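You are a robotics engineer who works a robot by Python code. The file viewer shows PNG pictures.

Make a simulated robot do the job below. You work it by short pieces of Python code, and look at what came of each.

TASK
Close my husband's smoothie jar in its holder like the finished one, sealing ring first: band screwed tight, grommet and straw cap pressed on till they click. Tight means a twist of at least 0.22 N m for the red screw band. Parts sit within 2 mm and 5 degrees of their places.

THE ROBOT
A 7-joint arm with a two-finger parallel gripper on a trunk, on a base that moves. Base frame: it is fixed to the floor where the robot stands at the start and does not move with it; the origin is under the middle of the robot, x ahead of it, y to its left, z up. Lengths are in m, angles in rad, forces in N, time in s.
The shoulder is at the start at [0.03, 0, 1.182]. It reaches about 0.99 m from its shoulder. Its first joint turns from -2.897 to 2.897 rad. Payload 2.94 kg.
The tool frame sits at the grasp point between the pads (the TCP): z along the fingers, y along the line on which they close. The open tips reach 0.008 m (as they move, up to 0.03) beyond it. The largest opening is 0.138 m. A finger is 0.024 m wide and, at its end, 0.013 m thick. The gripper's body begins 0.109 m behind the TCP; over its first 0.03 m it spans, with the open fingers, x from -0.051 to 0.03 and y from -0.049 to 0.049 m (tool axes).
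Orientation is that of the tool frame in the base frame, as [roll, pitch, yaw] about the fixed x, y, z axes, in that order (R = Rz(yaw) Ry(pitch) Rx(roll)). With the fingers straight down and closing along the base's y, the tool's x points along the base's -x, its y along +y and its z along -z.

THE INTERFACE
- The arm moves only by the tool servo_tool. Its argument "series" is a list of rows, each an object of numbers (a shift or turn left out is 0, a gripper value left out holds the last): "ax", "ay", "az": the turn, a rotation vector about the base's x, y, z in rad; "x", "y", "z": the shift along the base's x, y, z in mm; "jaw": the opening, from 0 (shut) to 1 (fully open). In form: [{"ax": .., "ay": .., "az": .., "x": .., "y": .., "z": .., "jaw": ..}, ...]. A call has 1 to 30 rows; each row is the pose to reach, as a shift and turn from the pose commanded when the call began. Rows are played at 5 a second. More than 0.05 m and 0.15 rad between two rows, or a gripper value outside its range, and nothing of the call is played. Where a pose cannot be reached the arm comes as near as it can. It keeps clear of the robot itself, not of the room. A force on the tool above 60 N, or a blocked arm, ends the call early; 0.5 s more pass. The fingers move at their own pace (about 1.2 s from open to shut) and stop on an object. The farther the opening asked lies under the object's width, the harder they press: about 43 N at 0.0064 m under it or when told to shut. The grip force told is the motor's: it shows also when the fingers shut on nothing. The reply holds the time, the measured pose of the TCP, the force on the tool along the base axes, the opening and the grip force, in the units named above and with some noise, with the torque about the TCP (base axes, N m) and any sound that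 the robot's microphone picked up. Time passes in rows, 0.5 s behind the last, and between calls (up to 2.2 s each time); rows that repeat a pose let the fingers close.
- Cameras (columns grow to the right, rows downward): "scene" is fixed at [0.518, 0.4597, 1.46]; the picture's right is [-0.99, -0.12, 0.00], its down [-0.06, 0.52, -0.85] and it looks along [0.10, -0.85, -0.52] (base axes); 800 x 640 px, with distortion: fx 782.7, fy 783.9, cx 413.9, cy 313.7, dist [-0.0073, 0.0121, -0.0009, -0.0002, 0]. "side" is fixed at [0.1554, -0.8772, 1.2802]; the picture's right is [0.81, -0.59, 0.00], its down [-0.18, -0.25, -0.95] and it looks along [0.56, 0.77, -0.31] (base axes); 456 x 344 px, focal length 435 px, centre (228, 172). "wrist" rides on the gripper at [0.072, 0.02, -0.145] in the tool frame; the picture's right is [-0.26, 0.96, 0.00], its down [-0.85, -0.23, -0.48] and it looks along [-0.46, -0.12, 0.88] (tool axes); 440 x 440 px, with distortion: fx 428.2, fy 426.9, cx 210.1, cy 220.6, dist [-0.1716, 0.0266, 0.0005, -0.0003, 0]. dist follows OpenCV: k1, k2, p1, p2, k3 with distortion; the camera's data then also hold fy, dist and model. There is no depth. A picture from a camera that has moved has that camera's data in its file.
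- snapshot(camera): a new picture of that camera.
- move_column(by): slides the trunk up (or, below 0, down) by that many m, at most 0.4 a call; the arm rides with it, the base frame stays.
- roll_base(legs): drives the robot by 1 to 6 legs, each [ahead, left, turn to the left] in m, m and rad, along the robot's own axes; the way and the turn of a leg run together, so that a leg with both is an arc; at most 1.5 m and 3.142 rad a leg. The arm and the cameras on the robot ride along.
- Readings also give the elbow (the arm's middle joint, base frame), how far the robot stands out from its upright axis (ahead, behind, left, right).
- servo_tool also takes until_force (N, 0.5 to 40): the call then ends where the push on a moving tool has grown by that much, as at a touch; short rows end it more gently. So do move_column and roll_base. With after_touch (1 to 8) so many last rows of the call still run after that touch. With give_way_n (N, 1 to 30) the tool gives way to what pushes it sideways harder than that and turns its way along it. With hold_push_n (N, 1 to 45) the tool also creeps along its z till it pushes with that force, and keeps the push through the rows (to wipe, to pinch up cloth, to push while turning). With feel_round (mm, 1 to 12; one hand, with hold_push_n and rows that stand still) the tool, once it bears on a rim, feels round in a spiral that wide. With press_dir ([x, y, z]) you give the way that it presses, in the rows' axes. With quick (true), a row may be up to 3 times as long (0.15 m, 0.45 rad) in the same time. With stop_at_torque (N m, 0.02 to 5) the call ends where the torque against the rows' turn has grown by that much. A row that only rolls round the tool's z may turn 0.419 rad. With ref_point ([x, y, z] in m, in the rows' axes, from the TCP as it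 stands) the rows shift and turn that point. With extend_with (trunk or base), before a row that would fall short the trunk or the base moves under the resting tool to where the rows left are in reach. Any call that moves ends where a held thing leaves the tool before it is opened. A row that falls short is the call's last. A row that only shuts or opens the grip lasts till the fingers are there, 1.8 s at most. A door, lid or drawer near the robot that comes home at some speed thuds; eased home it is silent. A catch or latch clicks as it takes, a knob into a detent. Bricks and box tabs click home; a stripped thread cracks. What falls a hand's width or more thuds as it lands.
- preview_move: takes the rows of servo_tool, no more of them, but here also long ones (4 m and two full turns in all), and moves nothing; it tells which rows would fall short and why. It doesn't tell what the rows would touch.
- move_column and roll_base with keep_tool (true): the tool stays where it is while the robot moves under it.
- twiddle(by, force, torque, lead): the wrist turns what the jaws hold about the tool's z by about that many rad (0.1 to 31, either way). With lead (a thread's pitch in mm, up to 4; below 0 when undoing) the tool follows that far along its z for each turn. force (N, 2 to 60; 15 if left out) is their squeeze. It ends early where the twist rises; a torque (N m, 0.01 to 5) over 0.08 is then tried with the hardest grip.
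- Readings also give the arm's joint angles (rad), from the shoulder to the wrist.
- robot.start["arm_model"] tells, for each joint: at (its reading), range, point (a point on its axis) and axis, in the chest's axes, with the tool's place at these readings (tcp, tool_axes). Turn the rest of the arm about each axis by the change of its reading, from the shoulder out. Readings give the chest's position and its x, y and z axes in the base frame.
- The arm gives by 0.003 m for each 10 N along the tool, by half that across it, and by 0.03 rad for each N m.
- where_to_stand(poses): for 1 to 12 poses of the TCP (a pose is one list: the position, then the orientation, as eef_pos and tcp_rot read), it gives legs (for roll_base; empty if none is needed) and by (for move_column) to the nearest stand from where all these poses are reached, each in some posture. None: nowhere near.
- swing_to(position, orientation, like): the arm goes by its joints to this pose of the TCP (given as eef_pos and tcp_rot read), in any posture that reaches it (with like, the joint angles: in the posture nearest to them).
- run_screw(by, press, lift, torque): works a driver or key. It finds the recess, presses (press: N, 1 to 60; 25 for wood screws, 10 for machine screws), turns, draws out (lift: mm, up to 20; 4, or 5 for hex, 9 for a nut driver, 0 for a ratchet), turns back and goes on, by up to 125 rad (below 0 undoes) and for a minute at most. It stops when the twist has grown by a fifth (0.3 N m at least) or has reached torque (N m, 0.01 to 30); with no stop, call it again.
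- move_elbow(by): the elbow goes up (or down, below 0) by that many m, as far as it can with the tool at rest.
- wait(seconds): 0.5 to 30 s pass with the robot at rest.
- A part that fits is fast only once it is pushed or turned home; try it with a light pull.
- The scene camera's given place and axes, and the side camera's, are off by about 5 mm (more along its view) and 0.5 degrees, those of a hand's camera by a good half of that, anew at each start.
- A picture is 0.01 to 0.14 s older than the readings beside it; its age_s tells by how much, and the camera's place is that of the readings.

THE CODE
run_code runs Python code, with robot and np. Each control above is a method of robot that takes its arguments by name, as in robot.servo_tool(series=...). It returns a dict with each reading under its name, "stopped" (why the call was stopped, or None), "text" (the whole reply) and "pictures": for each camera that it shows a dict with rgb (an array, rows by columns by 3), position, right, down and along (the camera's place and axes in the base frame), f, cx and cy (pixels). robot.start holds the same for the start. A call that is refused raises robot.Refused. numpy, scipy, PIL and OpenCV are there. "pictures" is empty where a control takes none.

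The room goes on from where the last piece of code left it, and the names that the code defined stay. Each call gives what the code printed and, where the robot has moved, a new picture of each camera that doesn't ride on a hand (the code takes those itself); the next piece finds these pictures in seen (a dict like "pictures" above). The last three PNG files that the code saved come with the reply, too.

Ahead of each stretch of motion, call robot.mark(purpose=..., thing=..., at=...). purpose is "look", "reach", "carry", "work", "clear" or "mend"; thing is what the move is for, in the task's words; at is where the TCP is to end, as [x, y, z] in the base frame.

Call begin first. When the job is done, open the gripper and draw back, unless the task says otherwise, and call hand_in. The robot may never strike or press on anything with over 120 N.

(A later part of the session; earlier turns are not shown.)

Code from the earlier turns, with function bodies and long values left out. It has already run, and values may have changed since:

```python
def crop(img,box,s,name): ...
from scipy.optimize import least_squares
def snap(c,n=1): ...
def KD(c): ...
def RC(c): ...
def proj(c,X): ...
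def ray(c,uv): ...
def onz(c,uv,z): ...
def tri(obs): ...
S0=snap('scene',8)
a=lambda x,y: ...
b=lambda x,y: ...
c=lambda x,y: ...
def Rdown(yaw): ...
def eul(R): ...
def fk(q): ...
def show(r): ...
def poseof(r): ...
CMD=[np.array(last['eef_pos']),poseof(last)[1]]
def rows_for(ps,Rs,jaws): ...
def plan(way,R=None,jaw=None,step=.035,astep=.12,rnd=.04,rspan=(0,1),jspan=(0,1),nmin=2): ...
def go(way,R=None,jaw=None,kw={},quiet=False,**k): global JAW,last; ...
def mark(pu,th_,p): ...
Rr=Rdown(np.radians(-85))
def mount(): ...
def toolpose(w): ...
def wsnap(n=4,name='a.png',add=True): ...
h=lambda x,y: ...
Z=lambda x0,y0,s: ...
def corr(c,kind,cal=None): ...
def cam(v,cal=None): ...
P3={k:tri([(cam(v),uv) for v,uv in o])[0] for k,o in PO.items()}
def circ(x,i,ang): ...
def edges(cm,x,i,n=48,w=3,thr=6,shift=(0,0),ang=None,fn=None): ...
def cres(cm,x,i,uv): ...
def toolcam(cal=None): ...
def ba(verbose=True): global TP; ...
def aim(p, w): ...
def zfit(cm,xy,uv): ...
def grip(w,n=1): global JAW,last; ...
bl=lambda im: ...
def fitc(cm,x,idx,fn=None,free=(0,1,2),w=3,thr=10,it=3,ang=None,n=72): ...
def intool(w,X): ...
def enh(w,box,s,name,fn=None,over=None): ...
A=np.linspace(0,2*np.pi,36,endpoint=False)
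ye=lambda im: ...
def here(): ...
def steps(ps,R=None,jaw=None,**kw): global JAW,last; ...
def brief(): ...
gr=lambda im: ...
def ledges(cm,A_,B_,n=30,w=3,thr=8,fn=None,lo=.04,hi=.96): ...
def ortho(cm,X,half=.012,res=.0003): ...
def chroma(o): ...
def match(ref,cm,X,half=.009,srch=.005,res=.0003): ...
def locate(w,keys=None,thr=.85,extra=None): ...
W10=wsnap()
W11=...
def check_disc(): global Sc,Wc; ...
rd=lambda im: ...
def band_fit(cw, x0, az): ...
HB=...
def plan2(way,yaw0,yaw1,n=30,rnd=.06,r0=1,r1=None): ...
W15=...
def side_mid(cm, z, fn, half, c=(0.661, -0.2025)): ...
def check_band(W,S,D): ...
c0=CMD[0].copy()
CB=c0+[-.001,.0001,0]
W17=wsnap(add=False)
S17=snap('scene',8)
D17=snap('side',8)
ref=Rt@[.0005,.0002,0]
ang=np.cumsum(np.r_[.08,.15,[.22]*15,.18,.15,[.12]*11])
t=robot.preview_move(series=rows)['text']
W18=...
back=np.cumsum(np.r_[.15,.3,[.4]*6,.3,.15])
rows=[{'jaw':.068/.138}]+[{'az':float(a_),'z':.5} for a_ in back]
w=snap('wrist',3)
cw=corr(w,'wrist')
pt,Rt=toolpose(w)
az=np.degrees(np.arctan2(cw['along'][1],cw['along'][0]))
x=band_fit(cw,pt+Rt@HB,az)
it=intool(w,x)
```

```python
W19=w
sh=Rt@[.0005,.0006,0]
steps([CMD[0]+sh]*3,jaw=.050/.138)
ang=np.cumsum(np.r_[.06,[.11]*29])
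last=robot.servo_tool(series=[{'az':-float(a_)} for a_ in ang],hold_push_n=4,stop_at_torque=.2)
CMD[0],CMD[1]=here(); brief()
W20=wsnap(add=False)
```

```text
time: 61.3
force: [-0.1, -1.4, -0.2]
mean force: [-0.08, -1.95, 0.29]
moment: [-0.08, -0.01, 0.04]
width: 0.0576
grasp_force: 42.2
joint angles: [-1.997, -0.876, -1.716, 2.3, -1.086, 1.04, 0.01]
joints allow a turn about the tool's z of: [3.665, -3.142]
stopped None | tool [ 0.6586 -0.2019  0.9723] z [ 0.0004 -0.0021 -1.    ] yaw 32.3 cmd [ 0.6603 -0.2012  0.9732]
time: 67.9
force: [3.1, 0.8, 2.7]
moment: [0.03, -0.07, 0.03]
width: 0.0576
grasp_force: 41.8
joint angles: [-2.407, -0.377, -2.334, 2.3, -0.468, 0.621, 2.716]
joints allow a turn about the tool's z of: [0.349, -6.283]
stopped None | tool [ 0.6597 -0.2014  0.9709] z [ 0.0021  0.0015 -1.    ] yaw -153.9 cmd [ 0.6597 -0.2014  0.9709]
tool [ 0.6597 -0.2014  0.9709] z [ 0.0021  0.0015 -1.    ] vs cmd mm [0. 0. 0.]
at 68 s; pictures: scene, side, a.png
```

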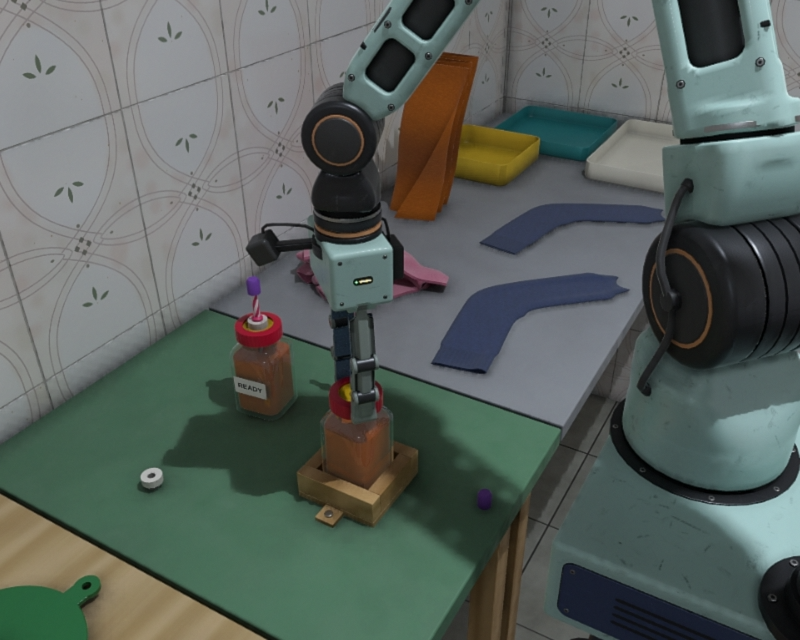

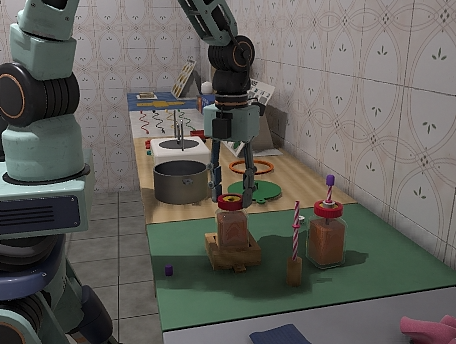

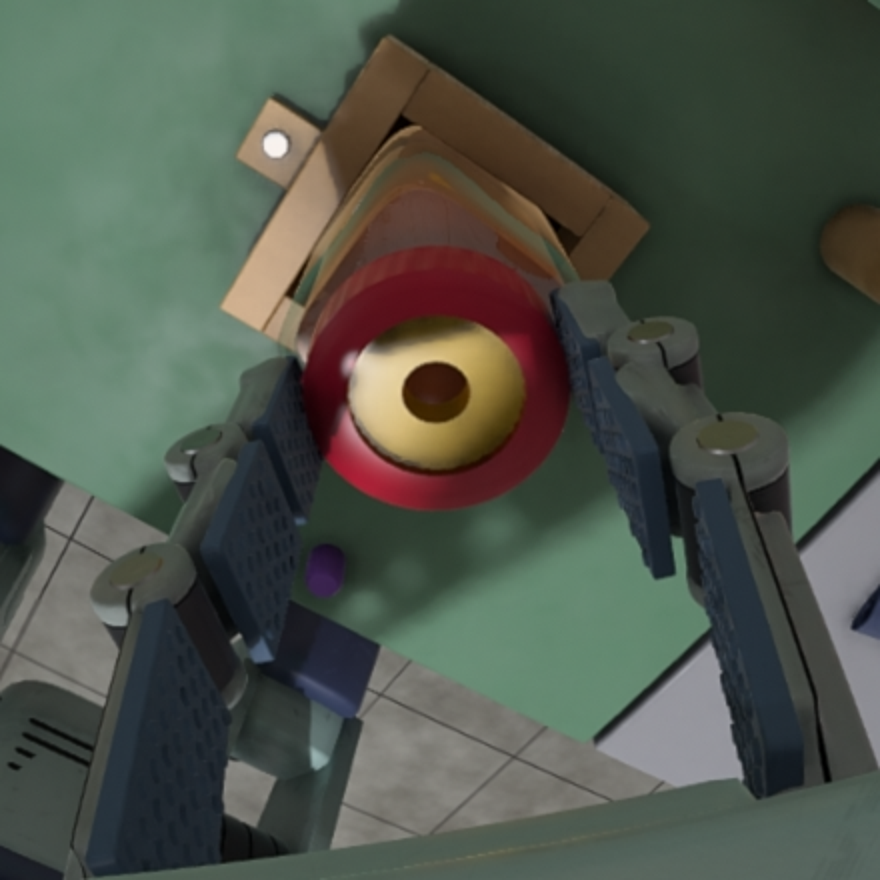

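```python
def gap(w):
    cw=corr(w,'wrist'); pt,Rt=toolpose(w); az=np.degrees(np.arctan2(cw['along'][1],cw['along'][0]))
    x=band_fit(cw,pt+Rt@HB,az)
    xh,_=fitc(cw,np.r_[x[:2],x[2]-.006,.0073],[0],None,free=(0,1,3),w=4)
    z,e=zfit(cw,x,proj(cw,xh[:3])[0]); print('gap mm',(x[2]-z)*1000,e,intool(w,x))
for w in (W17,W18,W19,W20): gap(w)
xf,E=fitc(cam('S0'),np.r_[P3['fband'],.0284,.0184],[1],rd,free=(0,2),ang=np.arange(60,170,3))
S20=snap('scene',8); D20=snap('side',8)
crop(S0['rgb'],(225,270,295,360),10,'b.png'); crop(D20['rgb'],(200,170,350,280),8,'c.png'); enh(W20,(150,110,290,260),7,'a.png')
print(tri([(cam('W5'),h(488,52)),(corr(W15,'wrist'),h(278,277))]),tri([(cam('W3'),h(381,203)),(corr(W15,'wrist'),h(612,148)),(corr(W19,'wrist'),h(288,76))]))
```

```text
band [ 0.6602 -0.202   0.9594] 76 mad 0.11
  fit [ 0.6605 -0.2027  0.9534  0.0072] n 72 mad 0.10
gap mm 7.594062202481933 [-0.4034  0.0171] [0.0007 0.0002 0.017 ]
  band [ 0.6616 -0.2013  0.956 ] 80 mad 0.11
  fit [ 0.6608 -0.2013  0.95    0.0073] n 71 mad 0.10
gap mm 4.25869278418356 [ 0.2479 -0.0106] [0.0008 0.0003 0.017 ]
  band [ 0.66   -0.2012  0.9569] 84 mad 0.11
  fit [ 0.6607 -0.2009  0.9509  0.0073] n 72 mad 0.09
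gap mm 4.48899268574765 [-0.0925  0.0045] [0.0007 0.0008 0.0163]
  band [ 0.6595 -0.2019  0.9541] 82 mad 0.20
  fit [ 0.6577 -0.2021  0.9481  0.0074] n 72 mad 0.05
gap mm 2.101958144019256 [ 0.3757 -0.0167] [-0.0004  0.0003  0.0168]
  fit [ 0.8067 -0.3339  0.9453  0.0284  0.0184] n 37 mad 0.10
(array([ 0.6928, -0.1585,  0.8443]), [array([ 0.9, -0.4]), array([0.9, 0.3])]) (array([ 0.6223, -0.2615,  0.8319]), [array([-3.3, -0.3]), array([-1.1, -0.2]), array([-1.3,  0.6])])
at 68 s; pictures: b.png, c.png, a.png
```

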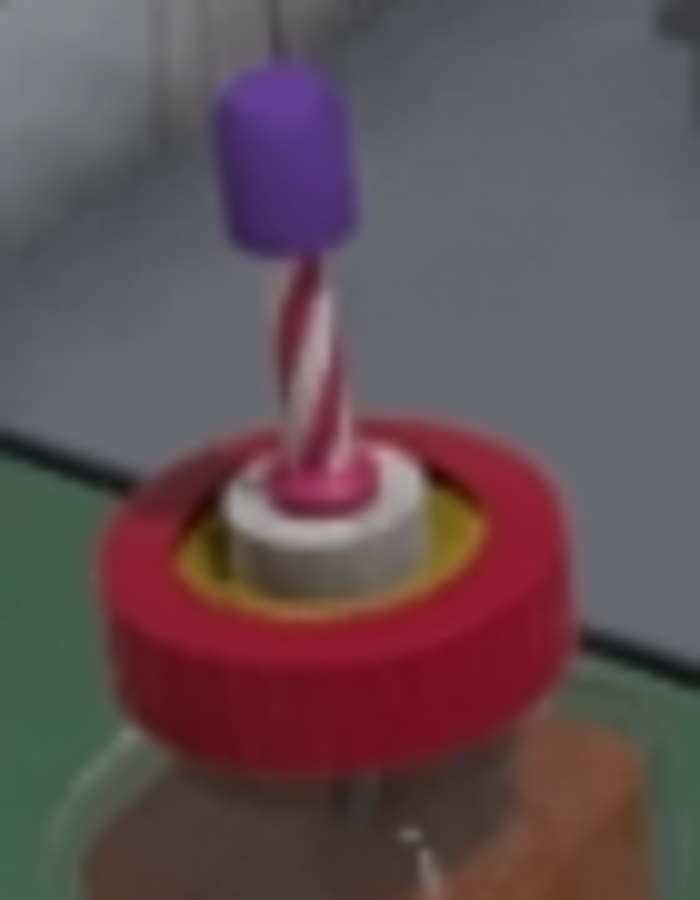

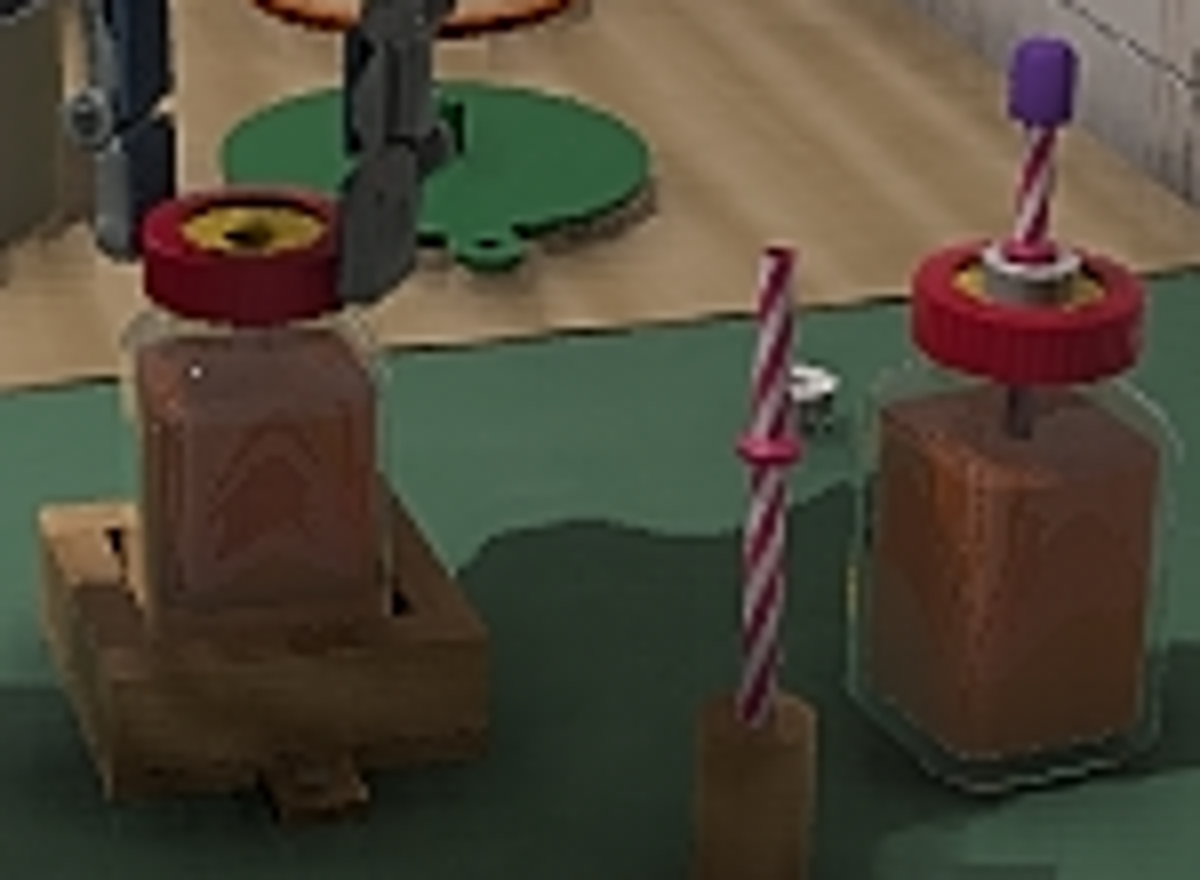

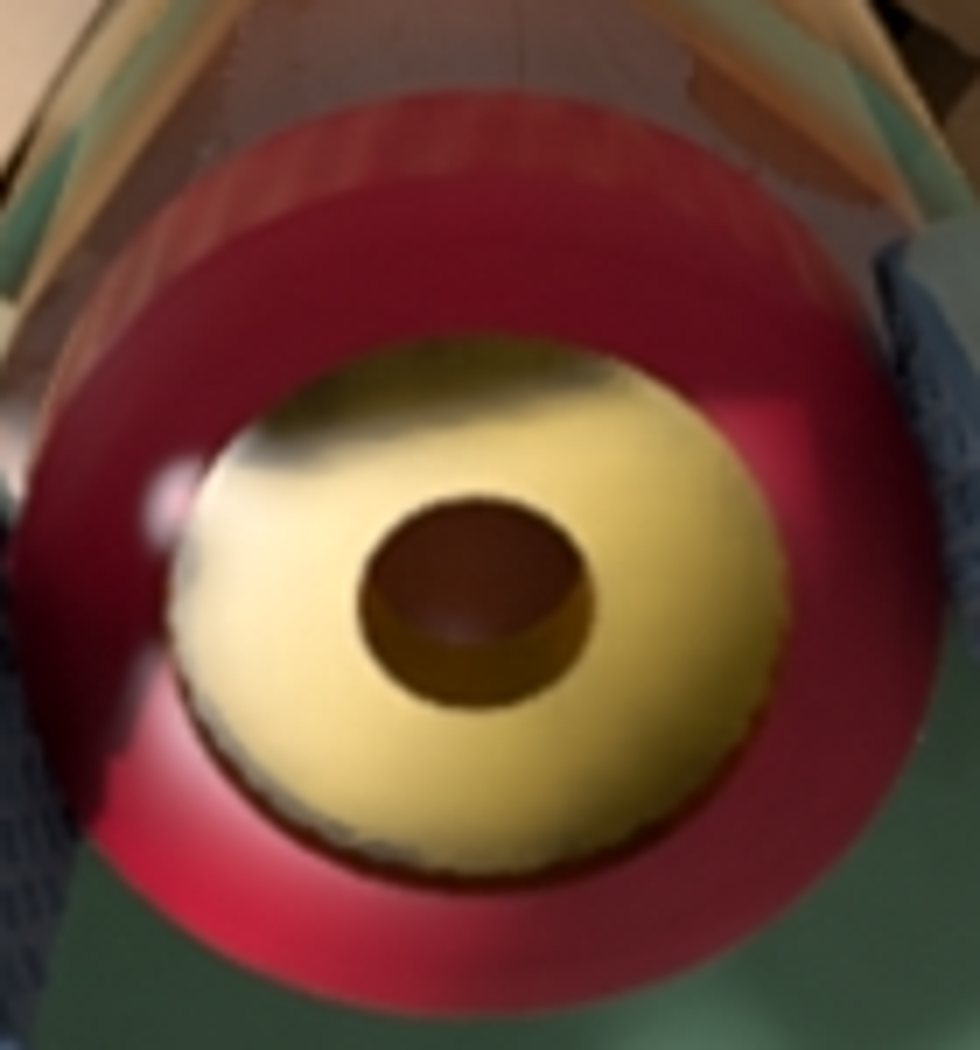

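```python
mark('work','red screw band',CMD[0])
back=np.cumsum(np.r_[.15,.3,[.38]*4,.3,.15])
rows=[{'jaw':.068/.138}]+[{'az':float(a_),'z':.5,'x':.4} for a_ in back]
last=robot.servo_tool(series=rows); CMD[0],CMD[1]=here(); brief(); JAW=.068/.138
w=snap('wrist',3); cw=corr(w,'wrist'); pt,Rt=toolpose(w); az=np.degrees(np.arctan2(cw['along'][1],cw['along'][0]))
x=band_fit(cw,pt+Rt@HB,az); it=intool(w,x); print(it); W21=w
if np.abs(it[:2]).max()<.002:
    sh=Rt@[it[0]*.7,(it[1]-.0002)*.7,0]
    steps([CMD[0]+sh]*3,jaw=.050/.138)
    ang=np.cumsum(np.r_[.05,[.08]*29])
    last=robot.servo_tool(series=[{'az':-float(a_)} for a_ in ang],hold_push_n=4,stop_at_torque=.28)
    CMD[0],CMD[1]=here(); brief()
    W22=wsnap(add=False); gap(W22)
```

```text
time: 70.9
force: [-0.5, -1.0, 0.4]
moment: [-0.02, -0.02, -0.03]
width: 0.0674
grasp_force: 0.0
joint angles: [-2.025, -0.773, -1.789, 2.3, -1.007, 0.941, 0.775]
joints allow a turn about the tool's z of: [2.793, -4.014]
stopped None | tool [ 0.659  -0.2016  0.9703] z [ 0.0006 -0.0015 -1.    ] yaw -15.2 cmd [ 0.659  -0.2016  0.9703]
  band [ 0.6593 -0.201   0.9536] 84 mad 0.10
[-0.0001  0.0007  0.0166]
time: 72.0
force: [0.0, 0.2, 0.5]
mean force: [0.27, 0.59, 0.05]
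moment: [-0.02, 0.0, 0.0]
width: 0.057
grasp_force: 42.0
joint angles: [-2.026, -0.773, -1.789, 2.3, -1.005, 0.941, 0.775]
joints allow a turn about the tool's z of: [2.793, -4.014]
stopped None | tool [ 0.6593 -0.2012  0.9704] z [ 0.     -0.0028 -1.    ] yaw -15.1 cmd [ 0.6591 -0.2013  0.9703]
time: 75.9
force: [-0.7, 0.4, 1.9]
moment: [0.0, 0.0, -0.02]
width: 0.057
grasp_force: 42.0
joint angles: [-2.15, -0.55, -2.002, 2.3, -0.766, 0.75, 1.756]
joints allow a turn about the tool's z of: [1.571, -5.236]
stopped in row 17: the torque grew by the amount asked; the commanded pose is now the measured one
stopped stopped in row 17: the torque grew by the amount asked; the commanded pose is now the measured one | tool [ 0.6595 -0.2003  0.9709] z [-0.0017 -0.0017 -1.    ] yaw -83.0 cmd [ 0.6595 -0.2003  0.9709]
tool [ 0.6595 -0.2003  0.9709] z [-0.0017 -0.0017 -1.    ] vs cmd mm [0. 0. 0.]
  band [ 0.6598 -0.1999  0.9543] 84 mad 0.20
  fit [ 0.6594 -0.2018  0.9483  0.0074] n 72 mad 0.10
gap mm 1.8745758005033197 [ 0.38   -0.0158] [0.0004 0.0003 0.0166]
at 76 s; pictures: scene, side, a.png
```

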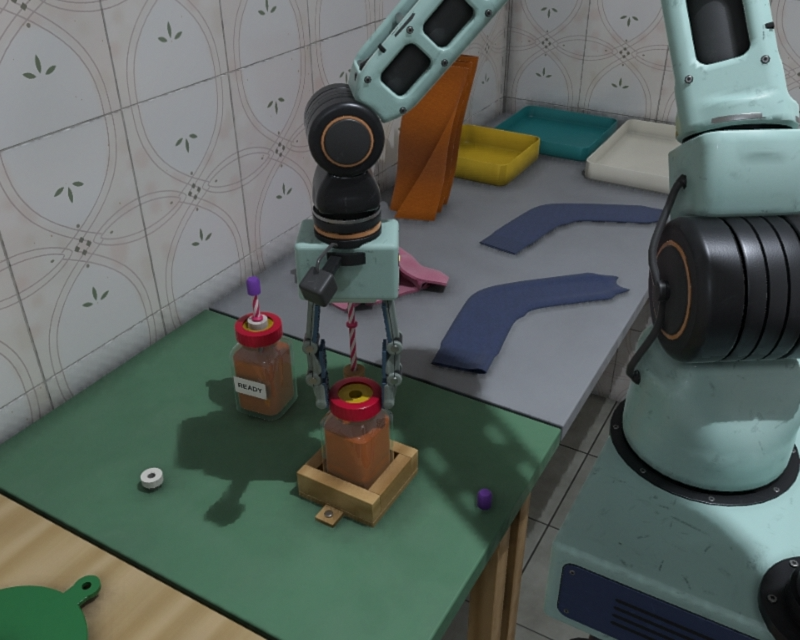

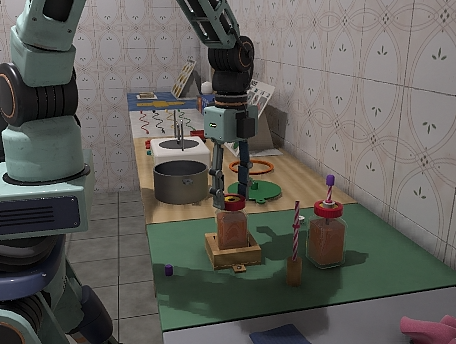

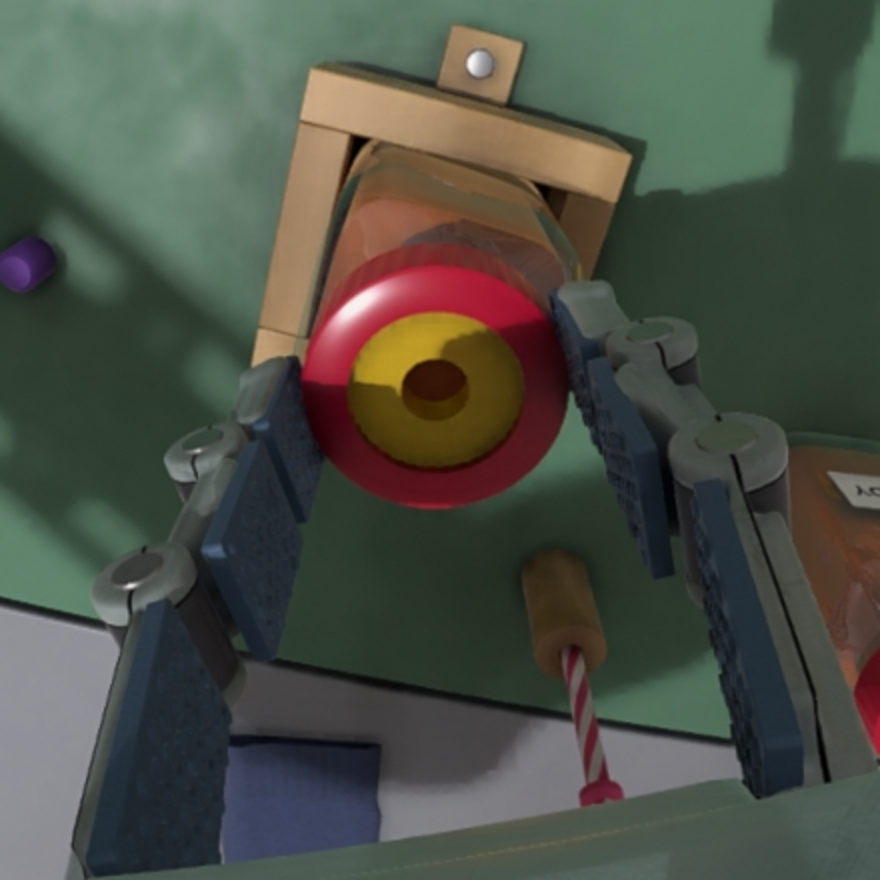

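```python
ang=np.cumsum([.01]*24)
last=robot.servo_tool(series=[{'az':-float(a_)} for a_ in ang],stop_at_torque=.33)
CMD[0],CMD[1]=here(); brief()
W23=wsnap(add=False); gap(W23)
```

```text
time: 77.6
force: [0.7, 0.6, 0.1]
moment: [-0.04, -0.01, 0.05]
width: 0.057
grasp_force: 41.8
joint angles: [-2.157, -0.545, -2.012, 2.299, -0.757, 0.747, 1.789]
joints allow a turn about the tool's z of: [1.571, -5.236]
stopped in row 7: the torque grew by the amount asked; the commanded pose is now the measured one
stopped stopped in row 7: the torque grew by the amount asked; the commanded pose is now the measured one | tool [ 0.6606 -0.2     0.9699] z [-0.0024  0.0009 -1.    ] yaw -85.5 cmd [ 0.6606 -0.2     0.9699]
tool [ 0.6606 -0.2     0.9699] z [-0.0024  0.0009 -1.    ] vs cmd mm [0. 0. 0.]
  band [ 0.6608 -0.1996  0.9532] 84 mad 0.20
  fit [ 0.6604 -0.2015  0.9472  0.0074] n 72 mad 0.10
gap mm 1.8891884555983784 [ 0.3058 -0.0119] [0.0003 0.0003 0.0168]
at 78 s; pictures: scene, side, a.png
```

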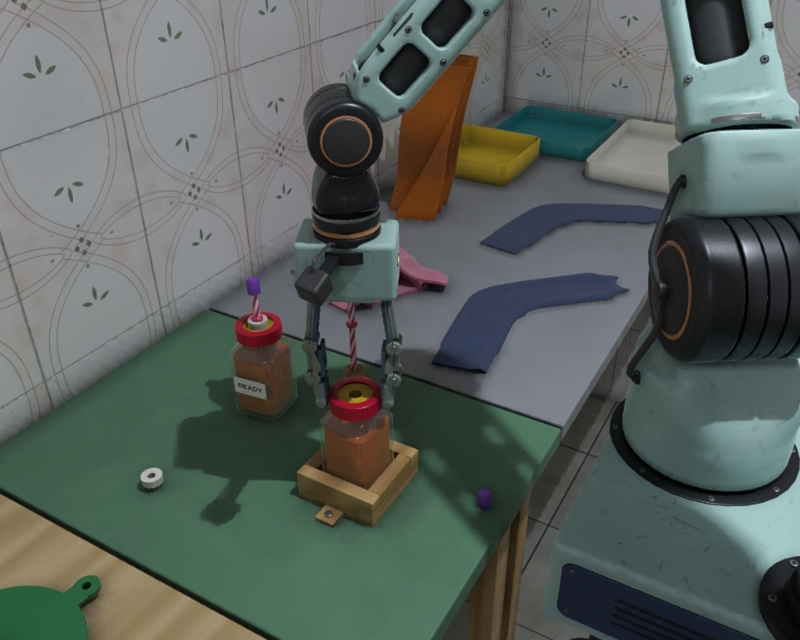

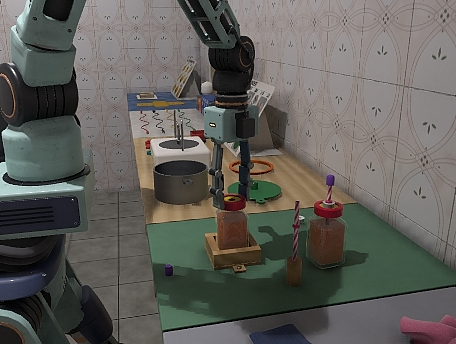

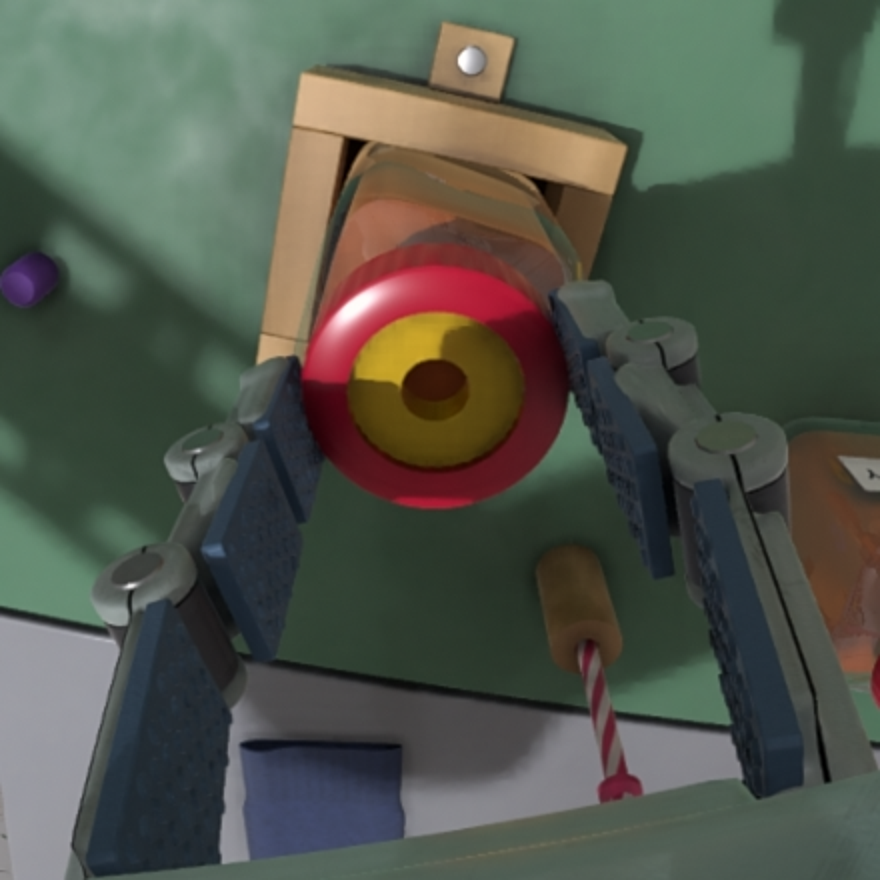

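```python
c0=CMD[0].copy(); p=np.array([.680,-.200,1.022])
mark('clear','red screw band',p)
grip(.070)
go([c0+[0,0,.04],p],Rr,step=.025,quiet=True)
W24=wsnap(name='b.png'); S24=snap('scene',8); D24=snap('side',8); crop(S24['rgb'],(310,340,410,440),8,'c.png')
p=np.array([.8975,-.1712,.876])
mark('reach','grommet',[.8975,-.1712,.859])
go([[.885,-.173,1.0],p],jaw=.042/.138,rnd=.08,jspan=(0,.7),quiet=True); brief()
W25=wsnap()
```

```text
time: 78.4
eef_pos: [0.6603, -0.1996, 0.9699]
tcp_rot: [-3.14, -0.002, 1.648]
force: [-0.3, 0.0, -0.2]
mean force: [0.07, -0.09, 0.1]
moment: [0.01, 0.0, 0.03]
width: 0.0704
grasp_force: 0.1
joint angles: [-2.157, -0.545, -2.012, 2.299, -0.757, 0.747, 1.789]
elbow: [0.4096, -0.2537, 1.4812]
joints allow a turn about the tool's z of: [1.571, -5.236]
trunk travel left (down, up): [-0.402, 0.051]
robot x, y, heading: [0.3121, -0.0542, -0.394]
stands out: [0.434, 0.283, 0.283, 0.283]
chest position: [0.3133, -0.0537, 1.1827]
chest axes: [[0.9238, -0.3828, 0.0], [0.3828, 0.9238, 0.0], [0.0, 0.0, 1.0]]
rows 4 stopped None err mm [ 1.1 -1.4 -0.9] rot [0.0009 0.0017 0.0019]
tool [ 0.6803 -0.2021  1.0218] z [-0.0014  0.     -1.    ] vs cmd mm [ 0.2759 -2.0989 -0.1563]
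rows 13 stopped None err mm [-0.2 -0.5 -0.3] rot [-0.0028 -0.0018  0.0009]
time: 82.7
force: [-0.5, 0.0, -0.1]
moment: [0.02, -0.03, 0.05]
width: 0.0432
grasp_force: 0.1
joint angles: [-2.745, -1.185, -2.147, 1.497, -1.086, 1.075, 1.953]
joints allow a turn about the tool's z of: [1.047, -5.061]
stopped None | tool [ 0.8958 -0.1737  0.8752] z [ 0.0021 -0.0034 -1.    ] yaw -85.0 cmd [ 0.8975 -0.1712  0.876 ]
tool [ 0.8959 -0.1736  0.8752] z [ 0.0021 -0.0034 -1.    ] vs cmd mm [-1.5599 -2.3526 -0.8114]
at 83 s; pictures: scene, side, b.png, c.png, a.png
```

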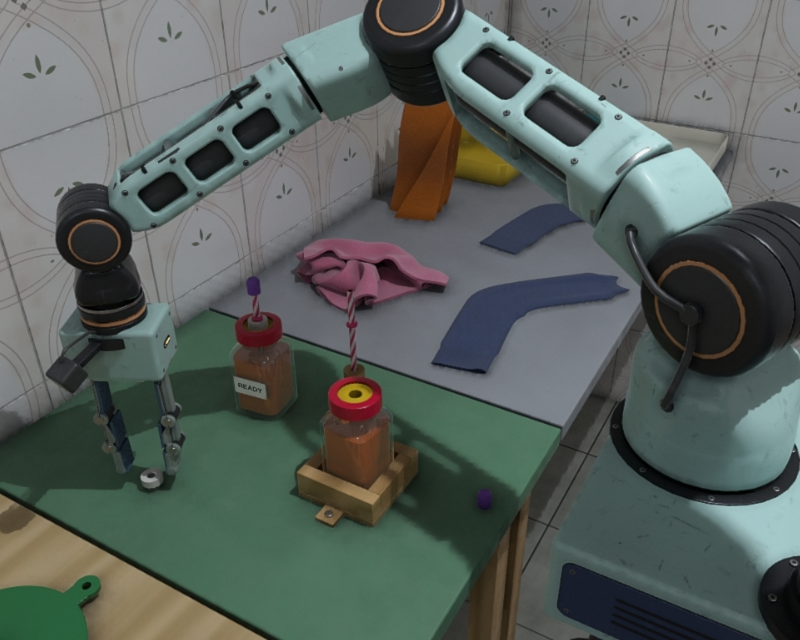

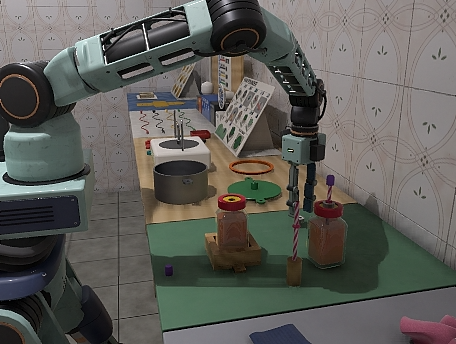

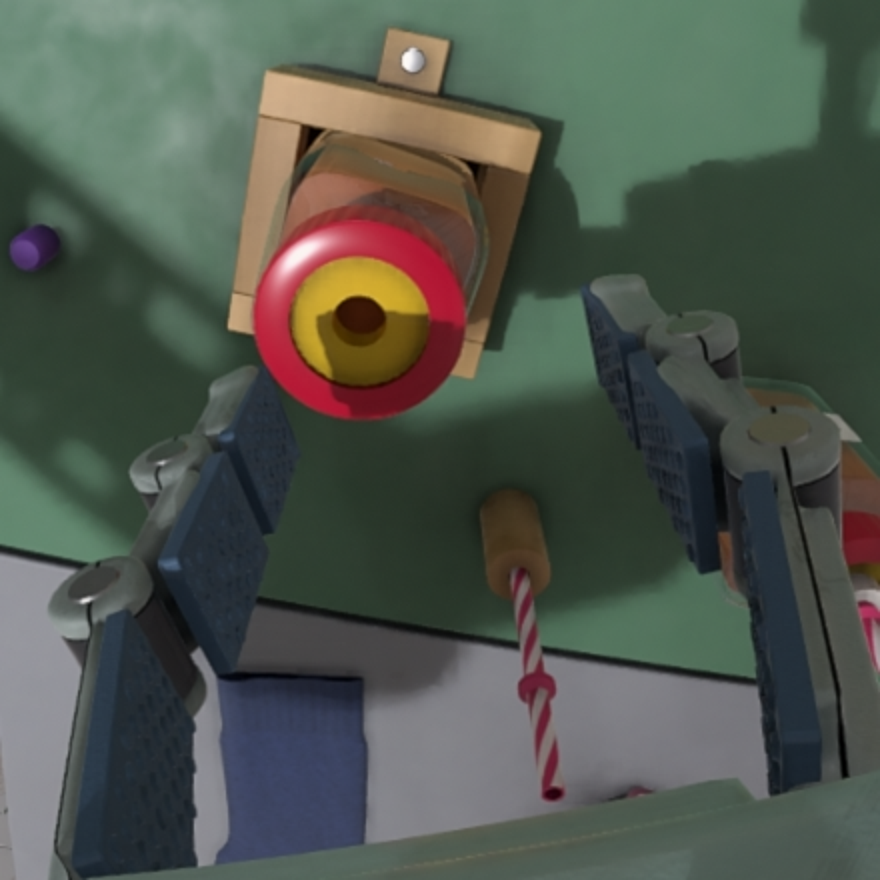

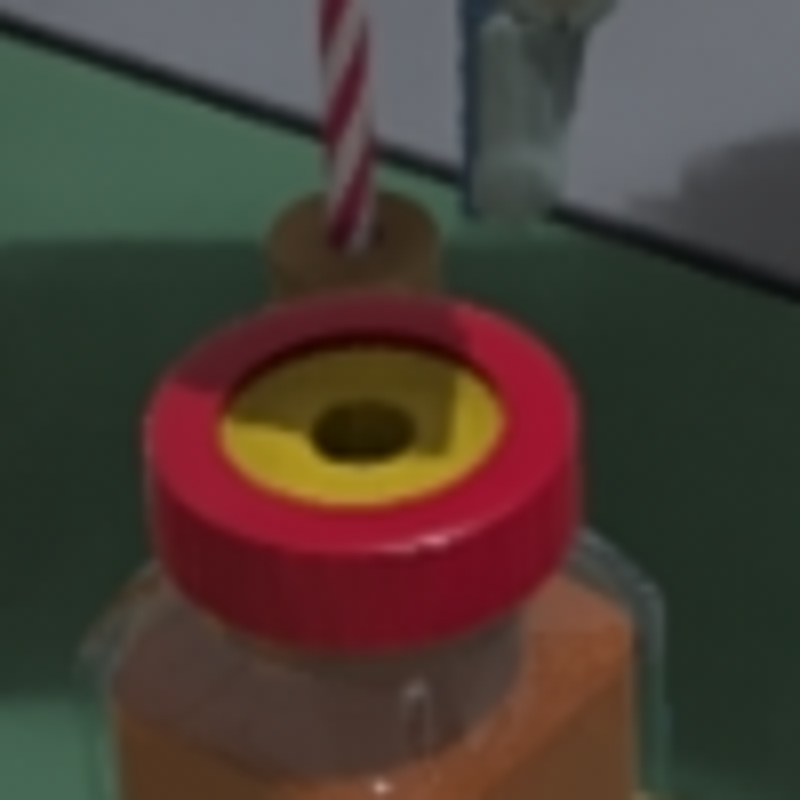

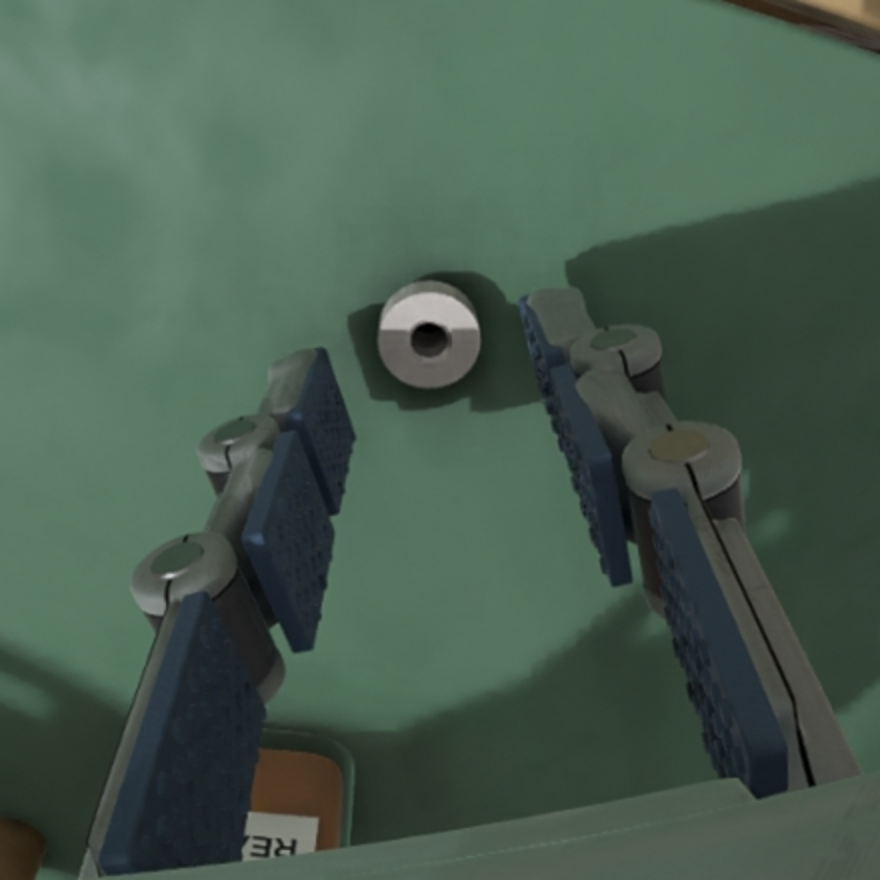

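```python
wh=lambda im:im[...,0]-.3*im[...,1]
obs=[]
for nm,cw,z in (('W10',corr(W10,'wrist'),.833),('W11',corr(W11,'wrist'),.833),('W25',corr(W25,'wrist'),.8335),('S0',cam('S0'),.8345)):
    X0=np.r_[onz(cw,{'W10':h(811,53),'W11':h(839,59),'W25':h(430,340),'S0':a(157,1077)}[nm],z)]; v=X0-cw['position']; az=np.degrees(np.arctan2(v[1],v[0]))
    x,E=fitc(cw,np.r_[X0,.012,.0045],[1],gr,free=(0,1,4),w=2)
    x,E=fitc(cw,x,[0],wh,free=(3,),ang=np.arange(az-80,az+80,3),w=3); obs.append((cw,proj(cw,x[:3])[0]))
    if nm=='W25': XG=x.copy()
print(tri(obs+[(corr(W19,'wrist'),h(344,735)),(cam('D0'),c(752,289))]))
print(intool(W25,XG))
S25=snap('scene',6); crop(S25['rgb'],(90,420,200,510),9,'b.png')
pt,Rt=toolpose(W25); print((proj(cam('S0'),[pt+Rt@[.012,s_*.0216,.0299] for s_ in(-1,1)])+.5-[90,420])*9)
```

```text
fit [ 0.8966 -0.1706  0.833   0.012   0.0044] n 72 mad 0.10
  fit [ 0.8966 -0.1706  0.833   0.0126  0.0044] n 46 mad 0.20
  fit [ 0.8959 -0.1698  0.833   0.012   0.0044] n 72 mad 0.10
  fit [ 0.8959 -0.1698  0.833   0.0124  0.0044] n 14 mad 0.26
  fit [ 0.8954 -0.1709  0.8335  0.012   0.0044] n 67 mad 0.10
  fit [ 0.8954 -0.1709  0.8335  0.0124  0.0044] n 54 mad 0.20
  fit [ 0.8978 -0.1716  0.8345  0.012   0.0041] n 72 mad 0.09
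  fit [ 0.8978 -0.1716  0.8345  0.0128  0.0041] n 54 mad 0.21
(array([ 0.8965, -0.1705,  0.835 ]), [array([1.6, 0. ]), array([3.8, 2. ]), array([2.1, 0. ]), array([0.6, 0.4]), array([-0.9, -1. ]), array([-1. , -0.2])])
[ 0.0028 -0.0003  0.0417]
[[699.1003 497.8565]
 [357.9655 490.9139]]
at 83 s; pictures: b.png
```

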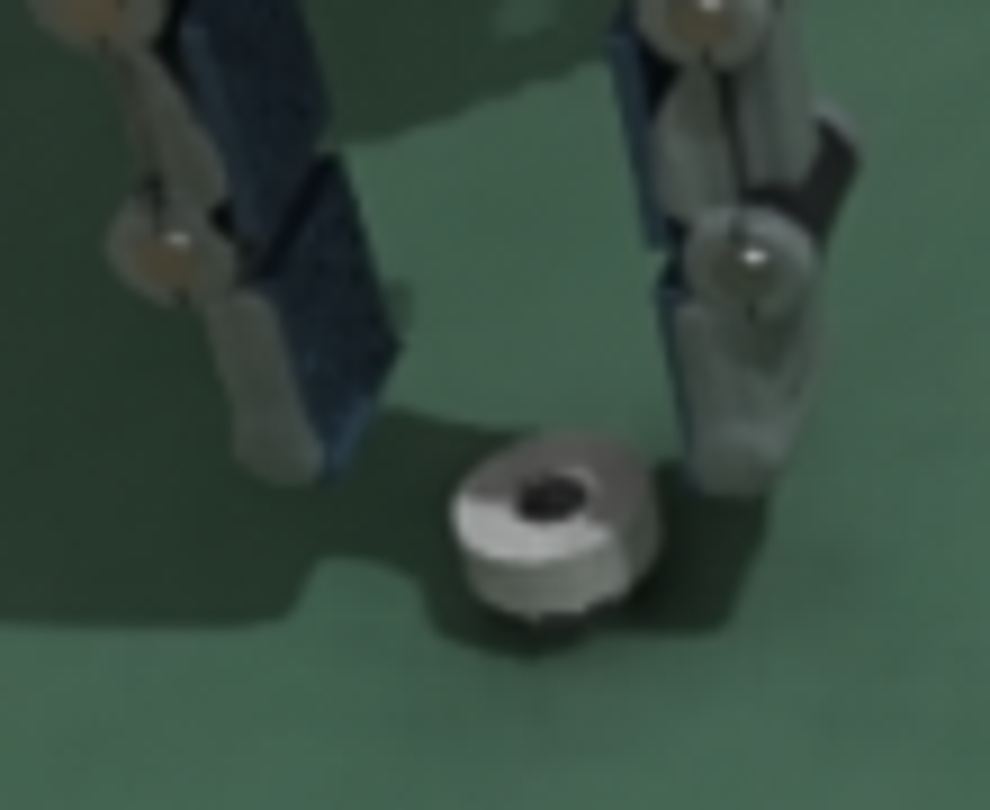

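```python
go([CMD[0]+[-.0005,.0025,-.0177]],step=.007,quiet=True)
def grom_fit(cw,X0):
    v=np.array(X0[:3])-cw['position']; az=np.degrees(np.arctan2(v[1],v[0]))
    x,E=fitc(cw,np.r_[X0[:3],.0125,.0044],[0],wh,free=(0,1),ang=np.arange(az-80,az+80,3),w=5)
    x,E=fitc(cw,x,[1],gr,free=(0,1,4),w=2)
    x,E=fitc(cw,x,[0],wh,free=(3,),ang=np.arange(az-80,az+80,3),w=2); return x
w=snap('wrist',3); pt,Rt=toolpose(w); x=grom_fit(corr(w,'wrist'),pt+Rt@[0,0,.0248]); it=intool(w,x); print(it)
if np.abs(it[:2]).max()<.0015:
    grip(.017,2)
    W26=wsnap(); pt,Rt=toolpose(W26); x=grom_fit(corr(W26,'wrist'),pt+Rt@[0,0,.0248]); HG=intool(W26,x); print(HG)
    S26=snap('scene',6); crop(S26['rgb'],(90,420,200,510),9,'b.png')
```

```text
rows 4 stopped None err mm [-0.6 -1.2  1.1] rot [-0.0028 -0.0018  0.0009]
  fit [ 0.8967 -0.171   0.8344  0.0125  0.0044] n 54 mad 0.11
  fit [ 0.8967 -0.1707  0.8344  0.0125  0.0045] n 69 mad 0.22
  fit [ 0.8967 -0.1707  0.8344  0.0126  0.0045] n 54 mad 0.29
[ 0.0002 -0.0001  0.0248]
time: 84.9
eef_pos: [0.8963, -0.1699, 0.8593]
tcp_rot: [3.14, 0.003, 1.659]
force: [0.4, 0.1, 0.2]
mean force: [-0.08, -0.06, -0.16]
moment: [-0.01, -0.01, 0.02]
width: 0.0236
grasp_force: 33.8
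joint angles: [-2.758, -1.211, -2.168, 1.496, -1.108, 1.049, 1.965]
elbow: [0.6045, -0.2861, 1.2916]
joints allow a turn about the tool's z of: [1.047, -5.061]
trunk travel left (down, up): [-0.402, 0.051]
robot x, y, heading: [0.3121, -0.0542, -0.394]
stands out: [0.639, 0.283, 0.283, 0.283]
chest position: [0.3133, -0.0537, 1.1831]
chest axes: [[0.9238, -0.3828, 0.0], [0.3828, 0.9238, 0.0], [0.0, 0.0, 1.0]]
tool [ 0.8967 -0.1707  0.8591] z [ 0.0005 -0.0027 -1.    ] vs cmd mm [-0.2752 -2.013   0.7735]
  fit [ 0.8964 -0.171   0.8343  0.0125  0.0044] n 27 mad 0.12
  fit [ 0.8966 -0.1709  0.8343  0.0125  0.0045] n 67 mad 0.11
  fit [ 0.8966 -0.1709  0.8343  0.0125  0.0045] n 27 mad 0.19
[-0.0001 -0.0002  0.0248]
at 85 s; pictures: scene, side, a.png, b.png
```

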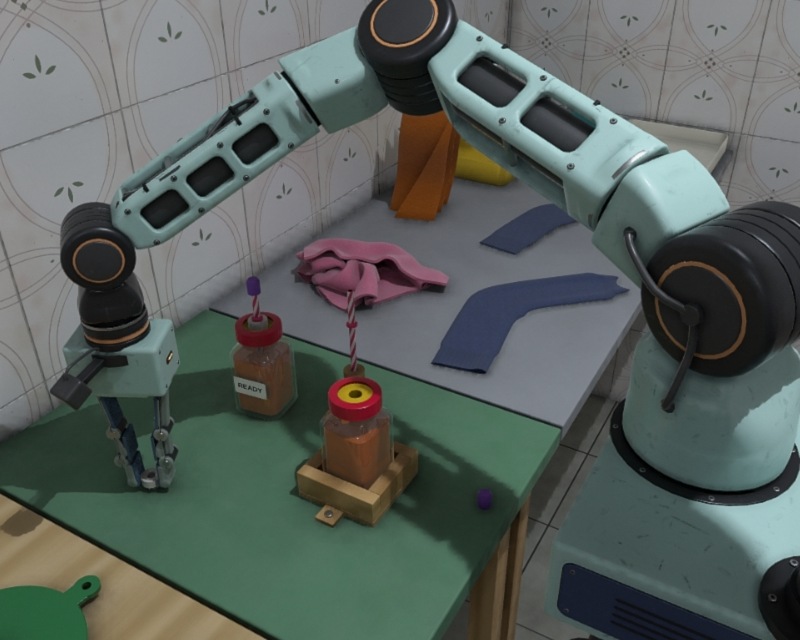

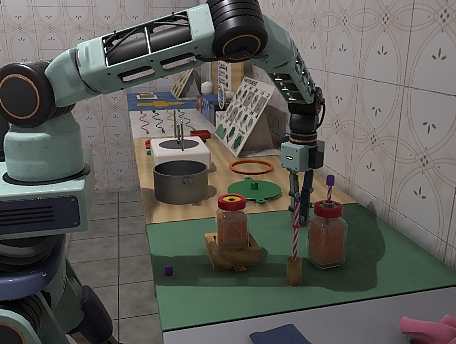

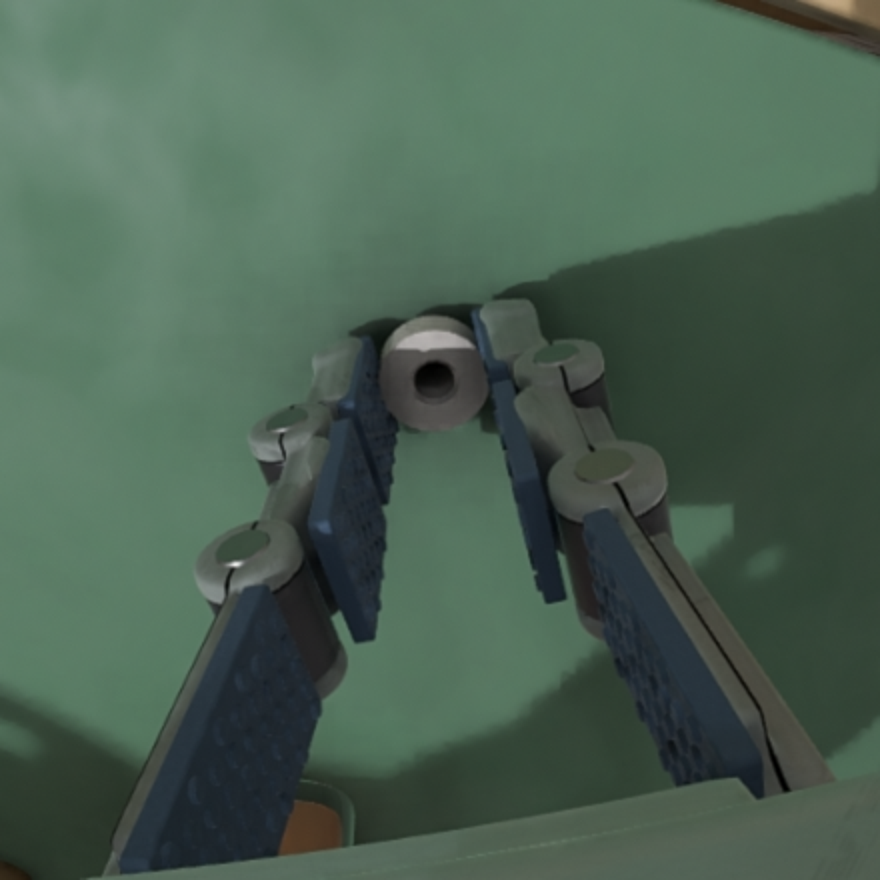

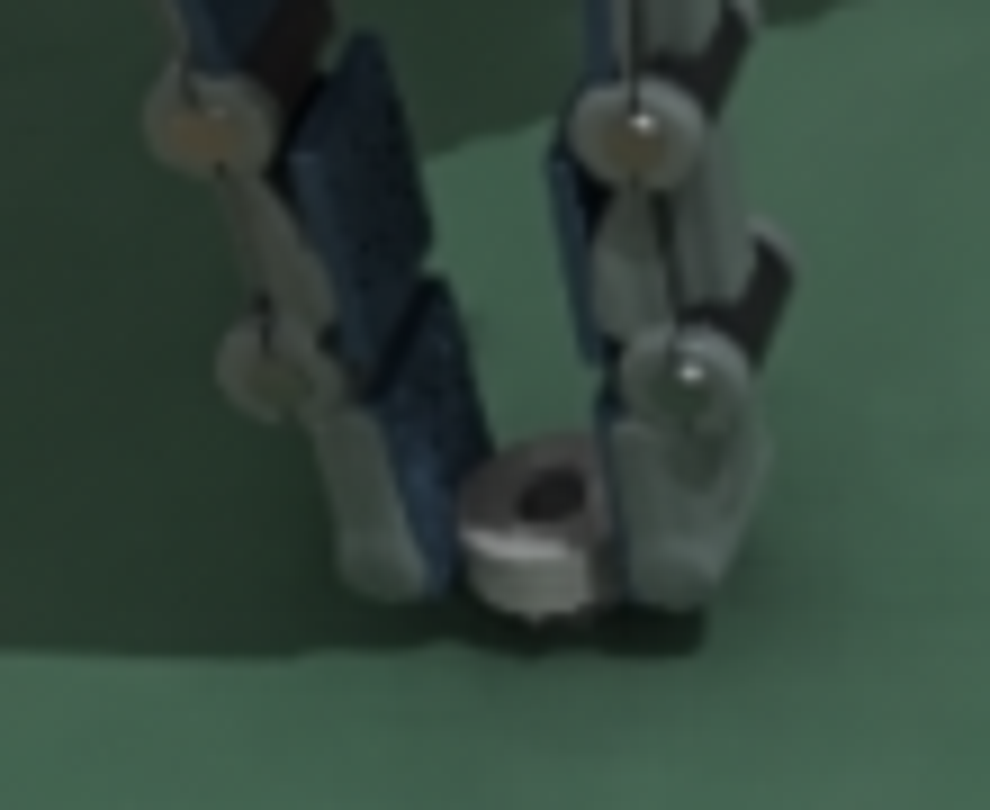

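```python
KEY=['hC','hD','hA','tab','cap','stand']
d=locate(W24,KEY)
def band_full(cw,x0,angs0,angs1,free=(0,1,2)):
    x=np.r_[x0[:3],.0284,.0184]; free=list(free)
    for w in (4,1.5,1.5):
        E={i:edges(cw,x,i,w=w,fn=rd,thr=8,ang=a_) for i,a_ in ((0,angs0),(1,angs1)) if len(a_)}
        def f(y):
            xx=x.copy(); xx[free]=y; return np.concatenate([cres(cw,xx,i,e) for i,e in E.items() if len(e)>1])
        s=least_squares(f,x[free],loss='soft_l1',f_scale=.3,x_scale=1e-3); x[free]=s.x
    print('  band',x[:3],len(s.fun),'mad %.2f'%np.median(np.abs(s.fun))); return x
BW=band_full(d,[.661,-.2025,.9513],np.arange(200,330,3),np.arange(0,160,4),(0,1))
HW,_=fitc(d,np.r_[BW[:2],.949,.0073],[0],None,free=(0,1,3),w=2)
HS,_=fitc(corr(S24,'scene'),HW,[0],ye,free=(0,2),w=2)
HDd,_=fitc(corr(D24,'side'),HW,[0],ye,free=(0,2),w=1.5)
c0=CMD[0].copy(); p=np.array([HW[0],HW[1]+.0015,.998])
mark('carry','grommet',[HW[0],HW[1],.982])
go([[c0[0],c0[1],1.025],[p[0],p[1],1.025],p],rnd=.07,step=.03,quiet=True); brief()
def check_grom():
    global Wc,Sc,Dc
    Wc=wsnap(6,add=False); Sc=snap('scene',10); Dc=snap('side',10)
    d=locate(Wc,KEY); pt,Rt=d['tool']
    bw=band_full(d,BW,np.arange(235,290,2),np.arange(40,130,3),(0,1))
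    x=grom_fit(d,pt+Rt@HG); print('in tool',Rt.T@(x[:3]-pt))
    off=x[:3]-(HW[:3]+bw[:3]-BW[:3]); print('wrist offset mm',off*1000)
    cs=corr(Sc,'scene'); xs,_=fitc(cs,np.r_[x[:3],.0042],[0],gr,free=(0,2),w=2,thr=3); print('scene offset mm',(xs-HS)[:3]*1000)
    X,e=tri([(d,proj(d,HW[:3]+off)[0]),(cs,proj(cs,HW[:3]+(xs-HS)[:3])[0])]); print('both',(X-HW[:3])*1000,e)
    enh(Sc,(325,360,390,425),14,'b.png',None,[proj(cs,circ(xs,0,A[::2]))]); enh(Wc,(150,110,290,260),6,'c.png',None,[proj(d,circ(x,i,A)) for i in (0,1)]+[proj(d,circ(bw,i,A)) for i in (0,1)])
    return X-HW[:3]
off=check_grom()
```

```text
locate [ 0.0005  0.0001 -0.001   0.0011 -0.0013  0.0007] {'hC': [-0.4, 0.5], 'hD': [-0.2, 1.3], 'hA': [0.7, -0.8], 'tab': [0.0, -0.4], 'cap': [-0.1, -0.3], 'stand': [0.4, 0.1]}
  band [ 0.6611 -0.202   0.9513] 84 mad 0.50
  fit [ 0.6609 -0.2022  0.949   0.0073] n 72 mad 0.10
  fit [ 0.6607 -0.2022  0.9497  0.0073] n 42 mad 0.12
  fit [ 0.6623 -0.2022  0.9485  0.0073] n 52 mad 0.15
rows 19 stopped None err mm [ 0.4862 -1.1302  1.5   ] rot [0.0018 0.0028 0.0019]
time: 89.0
force: [-0.3, 0.1, 0.1]
moment: [-0.02, -0.01, -0.03]
width: 0.0236
grasp_force: 33.4
joint angles: [-1.977, -0.703, -1.728, 2.274, -0.887, 0.963, 1.904]
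joints allow a turn about the tool's z of: [1.745, -5.236]
stopped None | tool [ 0.6609 -0.2017  0.9985] z [-0.0033  0.0018 -1.    ] yaw -84.9 cmd [ 0.6609 -0.2007  0.998 ]
tool [ 0.6609 -0.2017  0.9985] z [-0.0033  0.0018 -1.    ] vs cmd mm [-0.0097 -0.9857  0.4857]
  locate [ 0.0007 -0.0006 -0.      0.0009 -0.0025 -0.0011] {'hC': [-0.3, 0.4], 'hD': [0.3, 0.4], 'hA': [0.0, -0.0], 'tab': [-0.1, -0.6], 'cap': [0.1, -0.3]}
  band [ 0.6611 -0.202   0.9513] 55 mad 0.40
  fit [ 0.6611 -0.2022  0.9736  0.0125  0.0044] n 22 mad 0.20
  fit [ 0.6615 -0.2021  0.9736  0.0125  0.0045] n 48 mad 0.20
  fit [ 0.6615 -0.2021  0.9736  0.0127  0.0045] n 21 mad 0.10
in tool [ 0.0001 -0.0001  0.0248]
wrist offset mm [ 0.5026  0.0535 24.6481]
  fit [ 0.661  -0.2021  0.976   0.0042] n 72 mad 0.30
scene offset mm [ 0.3764  0.0747 26.2568]
both [ 0.4246  0.8836 26.7536] [array([-0.4,  0.3]), array([-0.2,  0.1])]
at 89 s; pictures: scene, side, a.png, b.png, c.png
```

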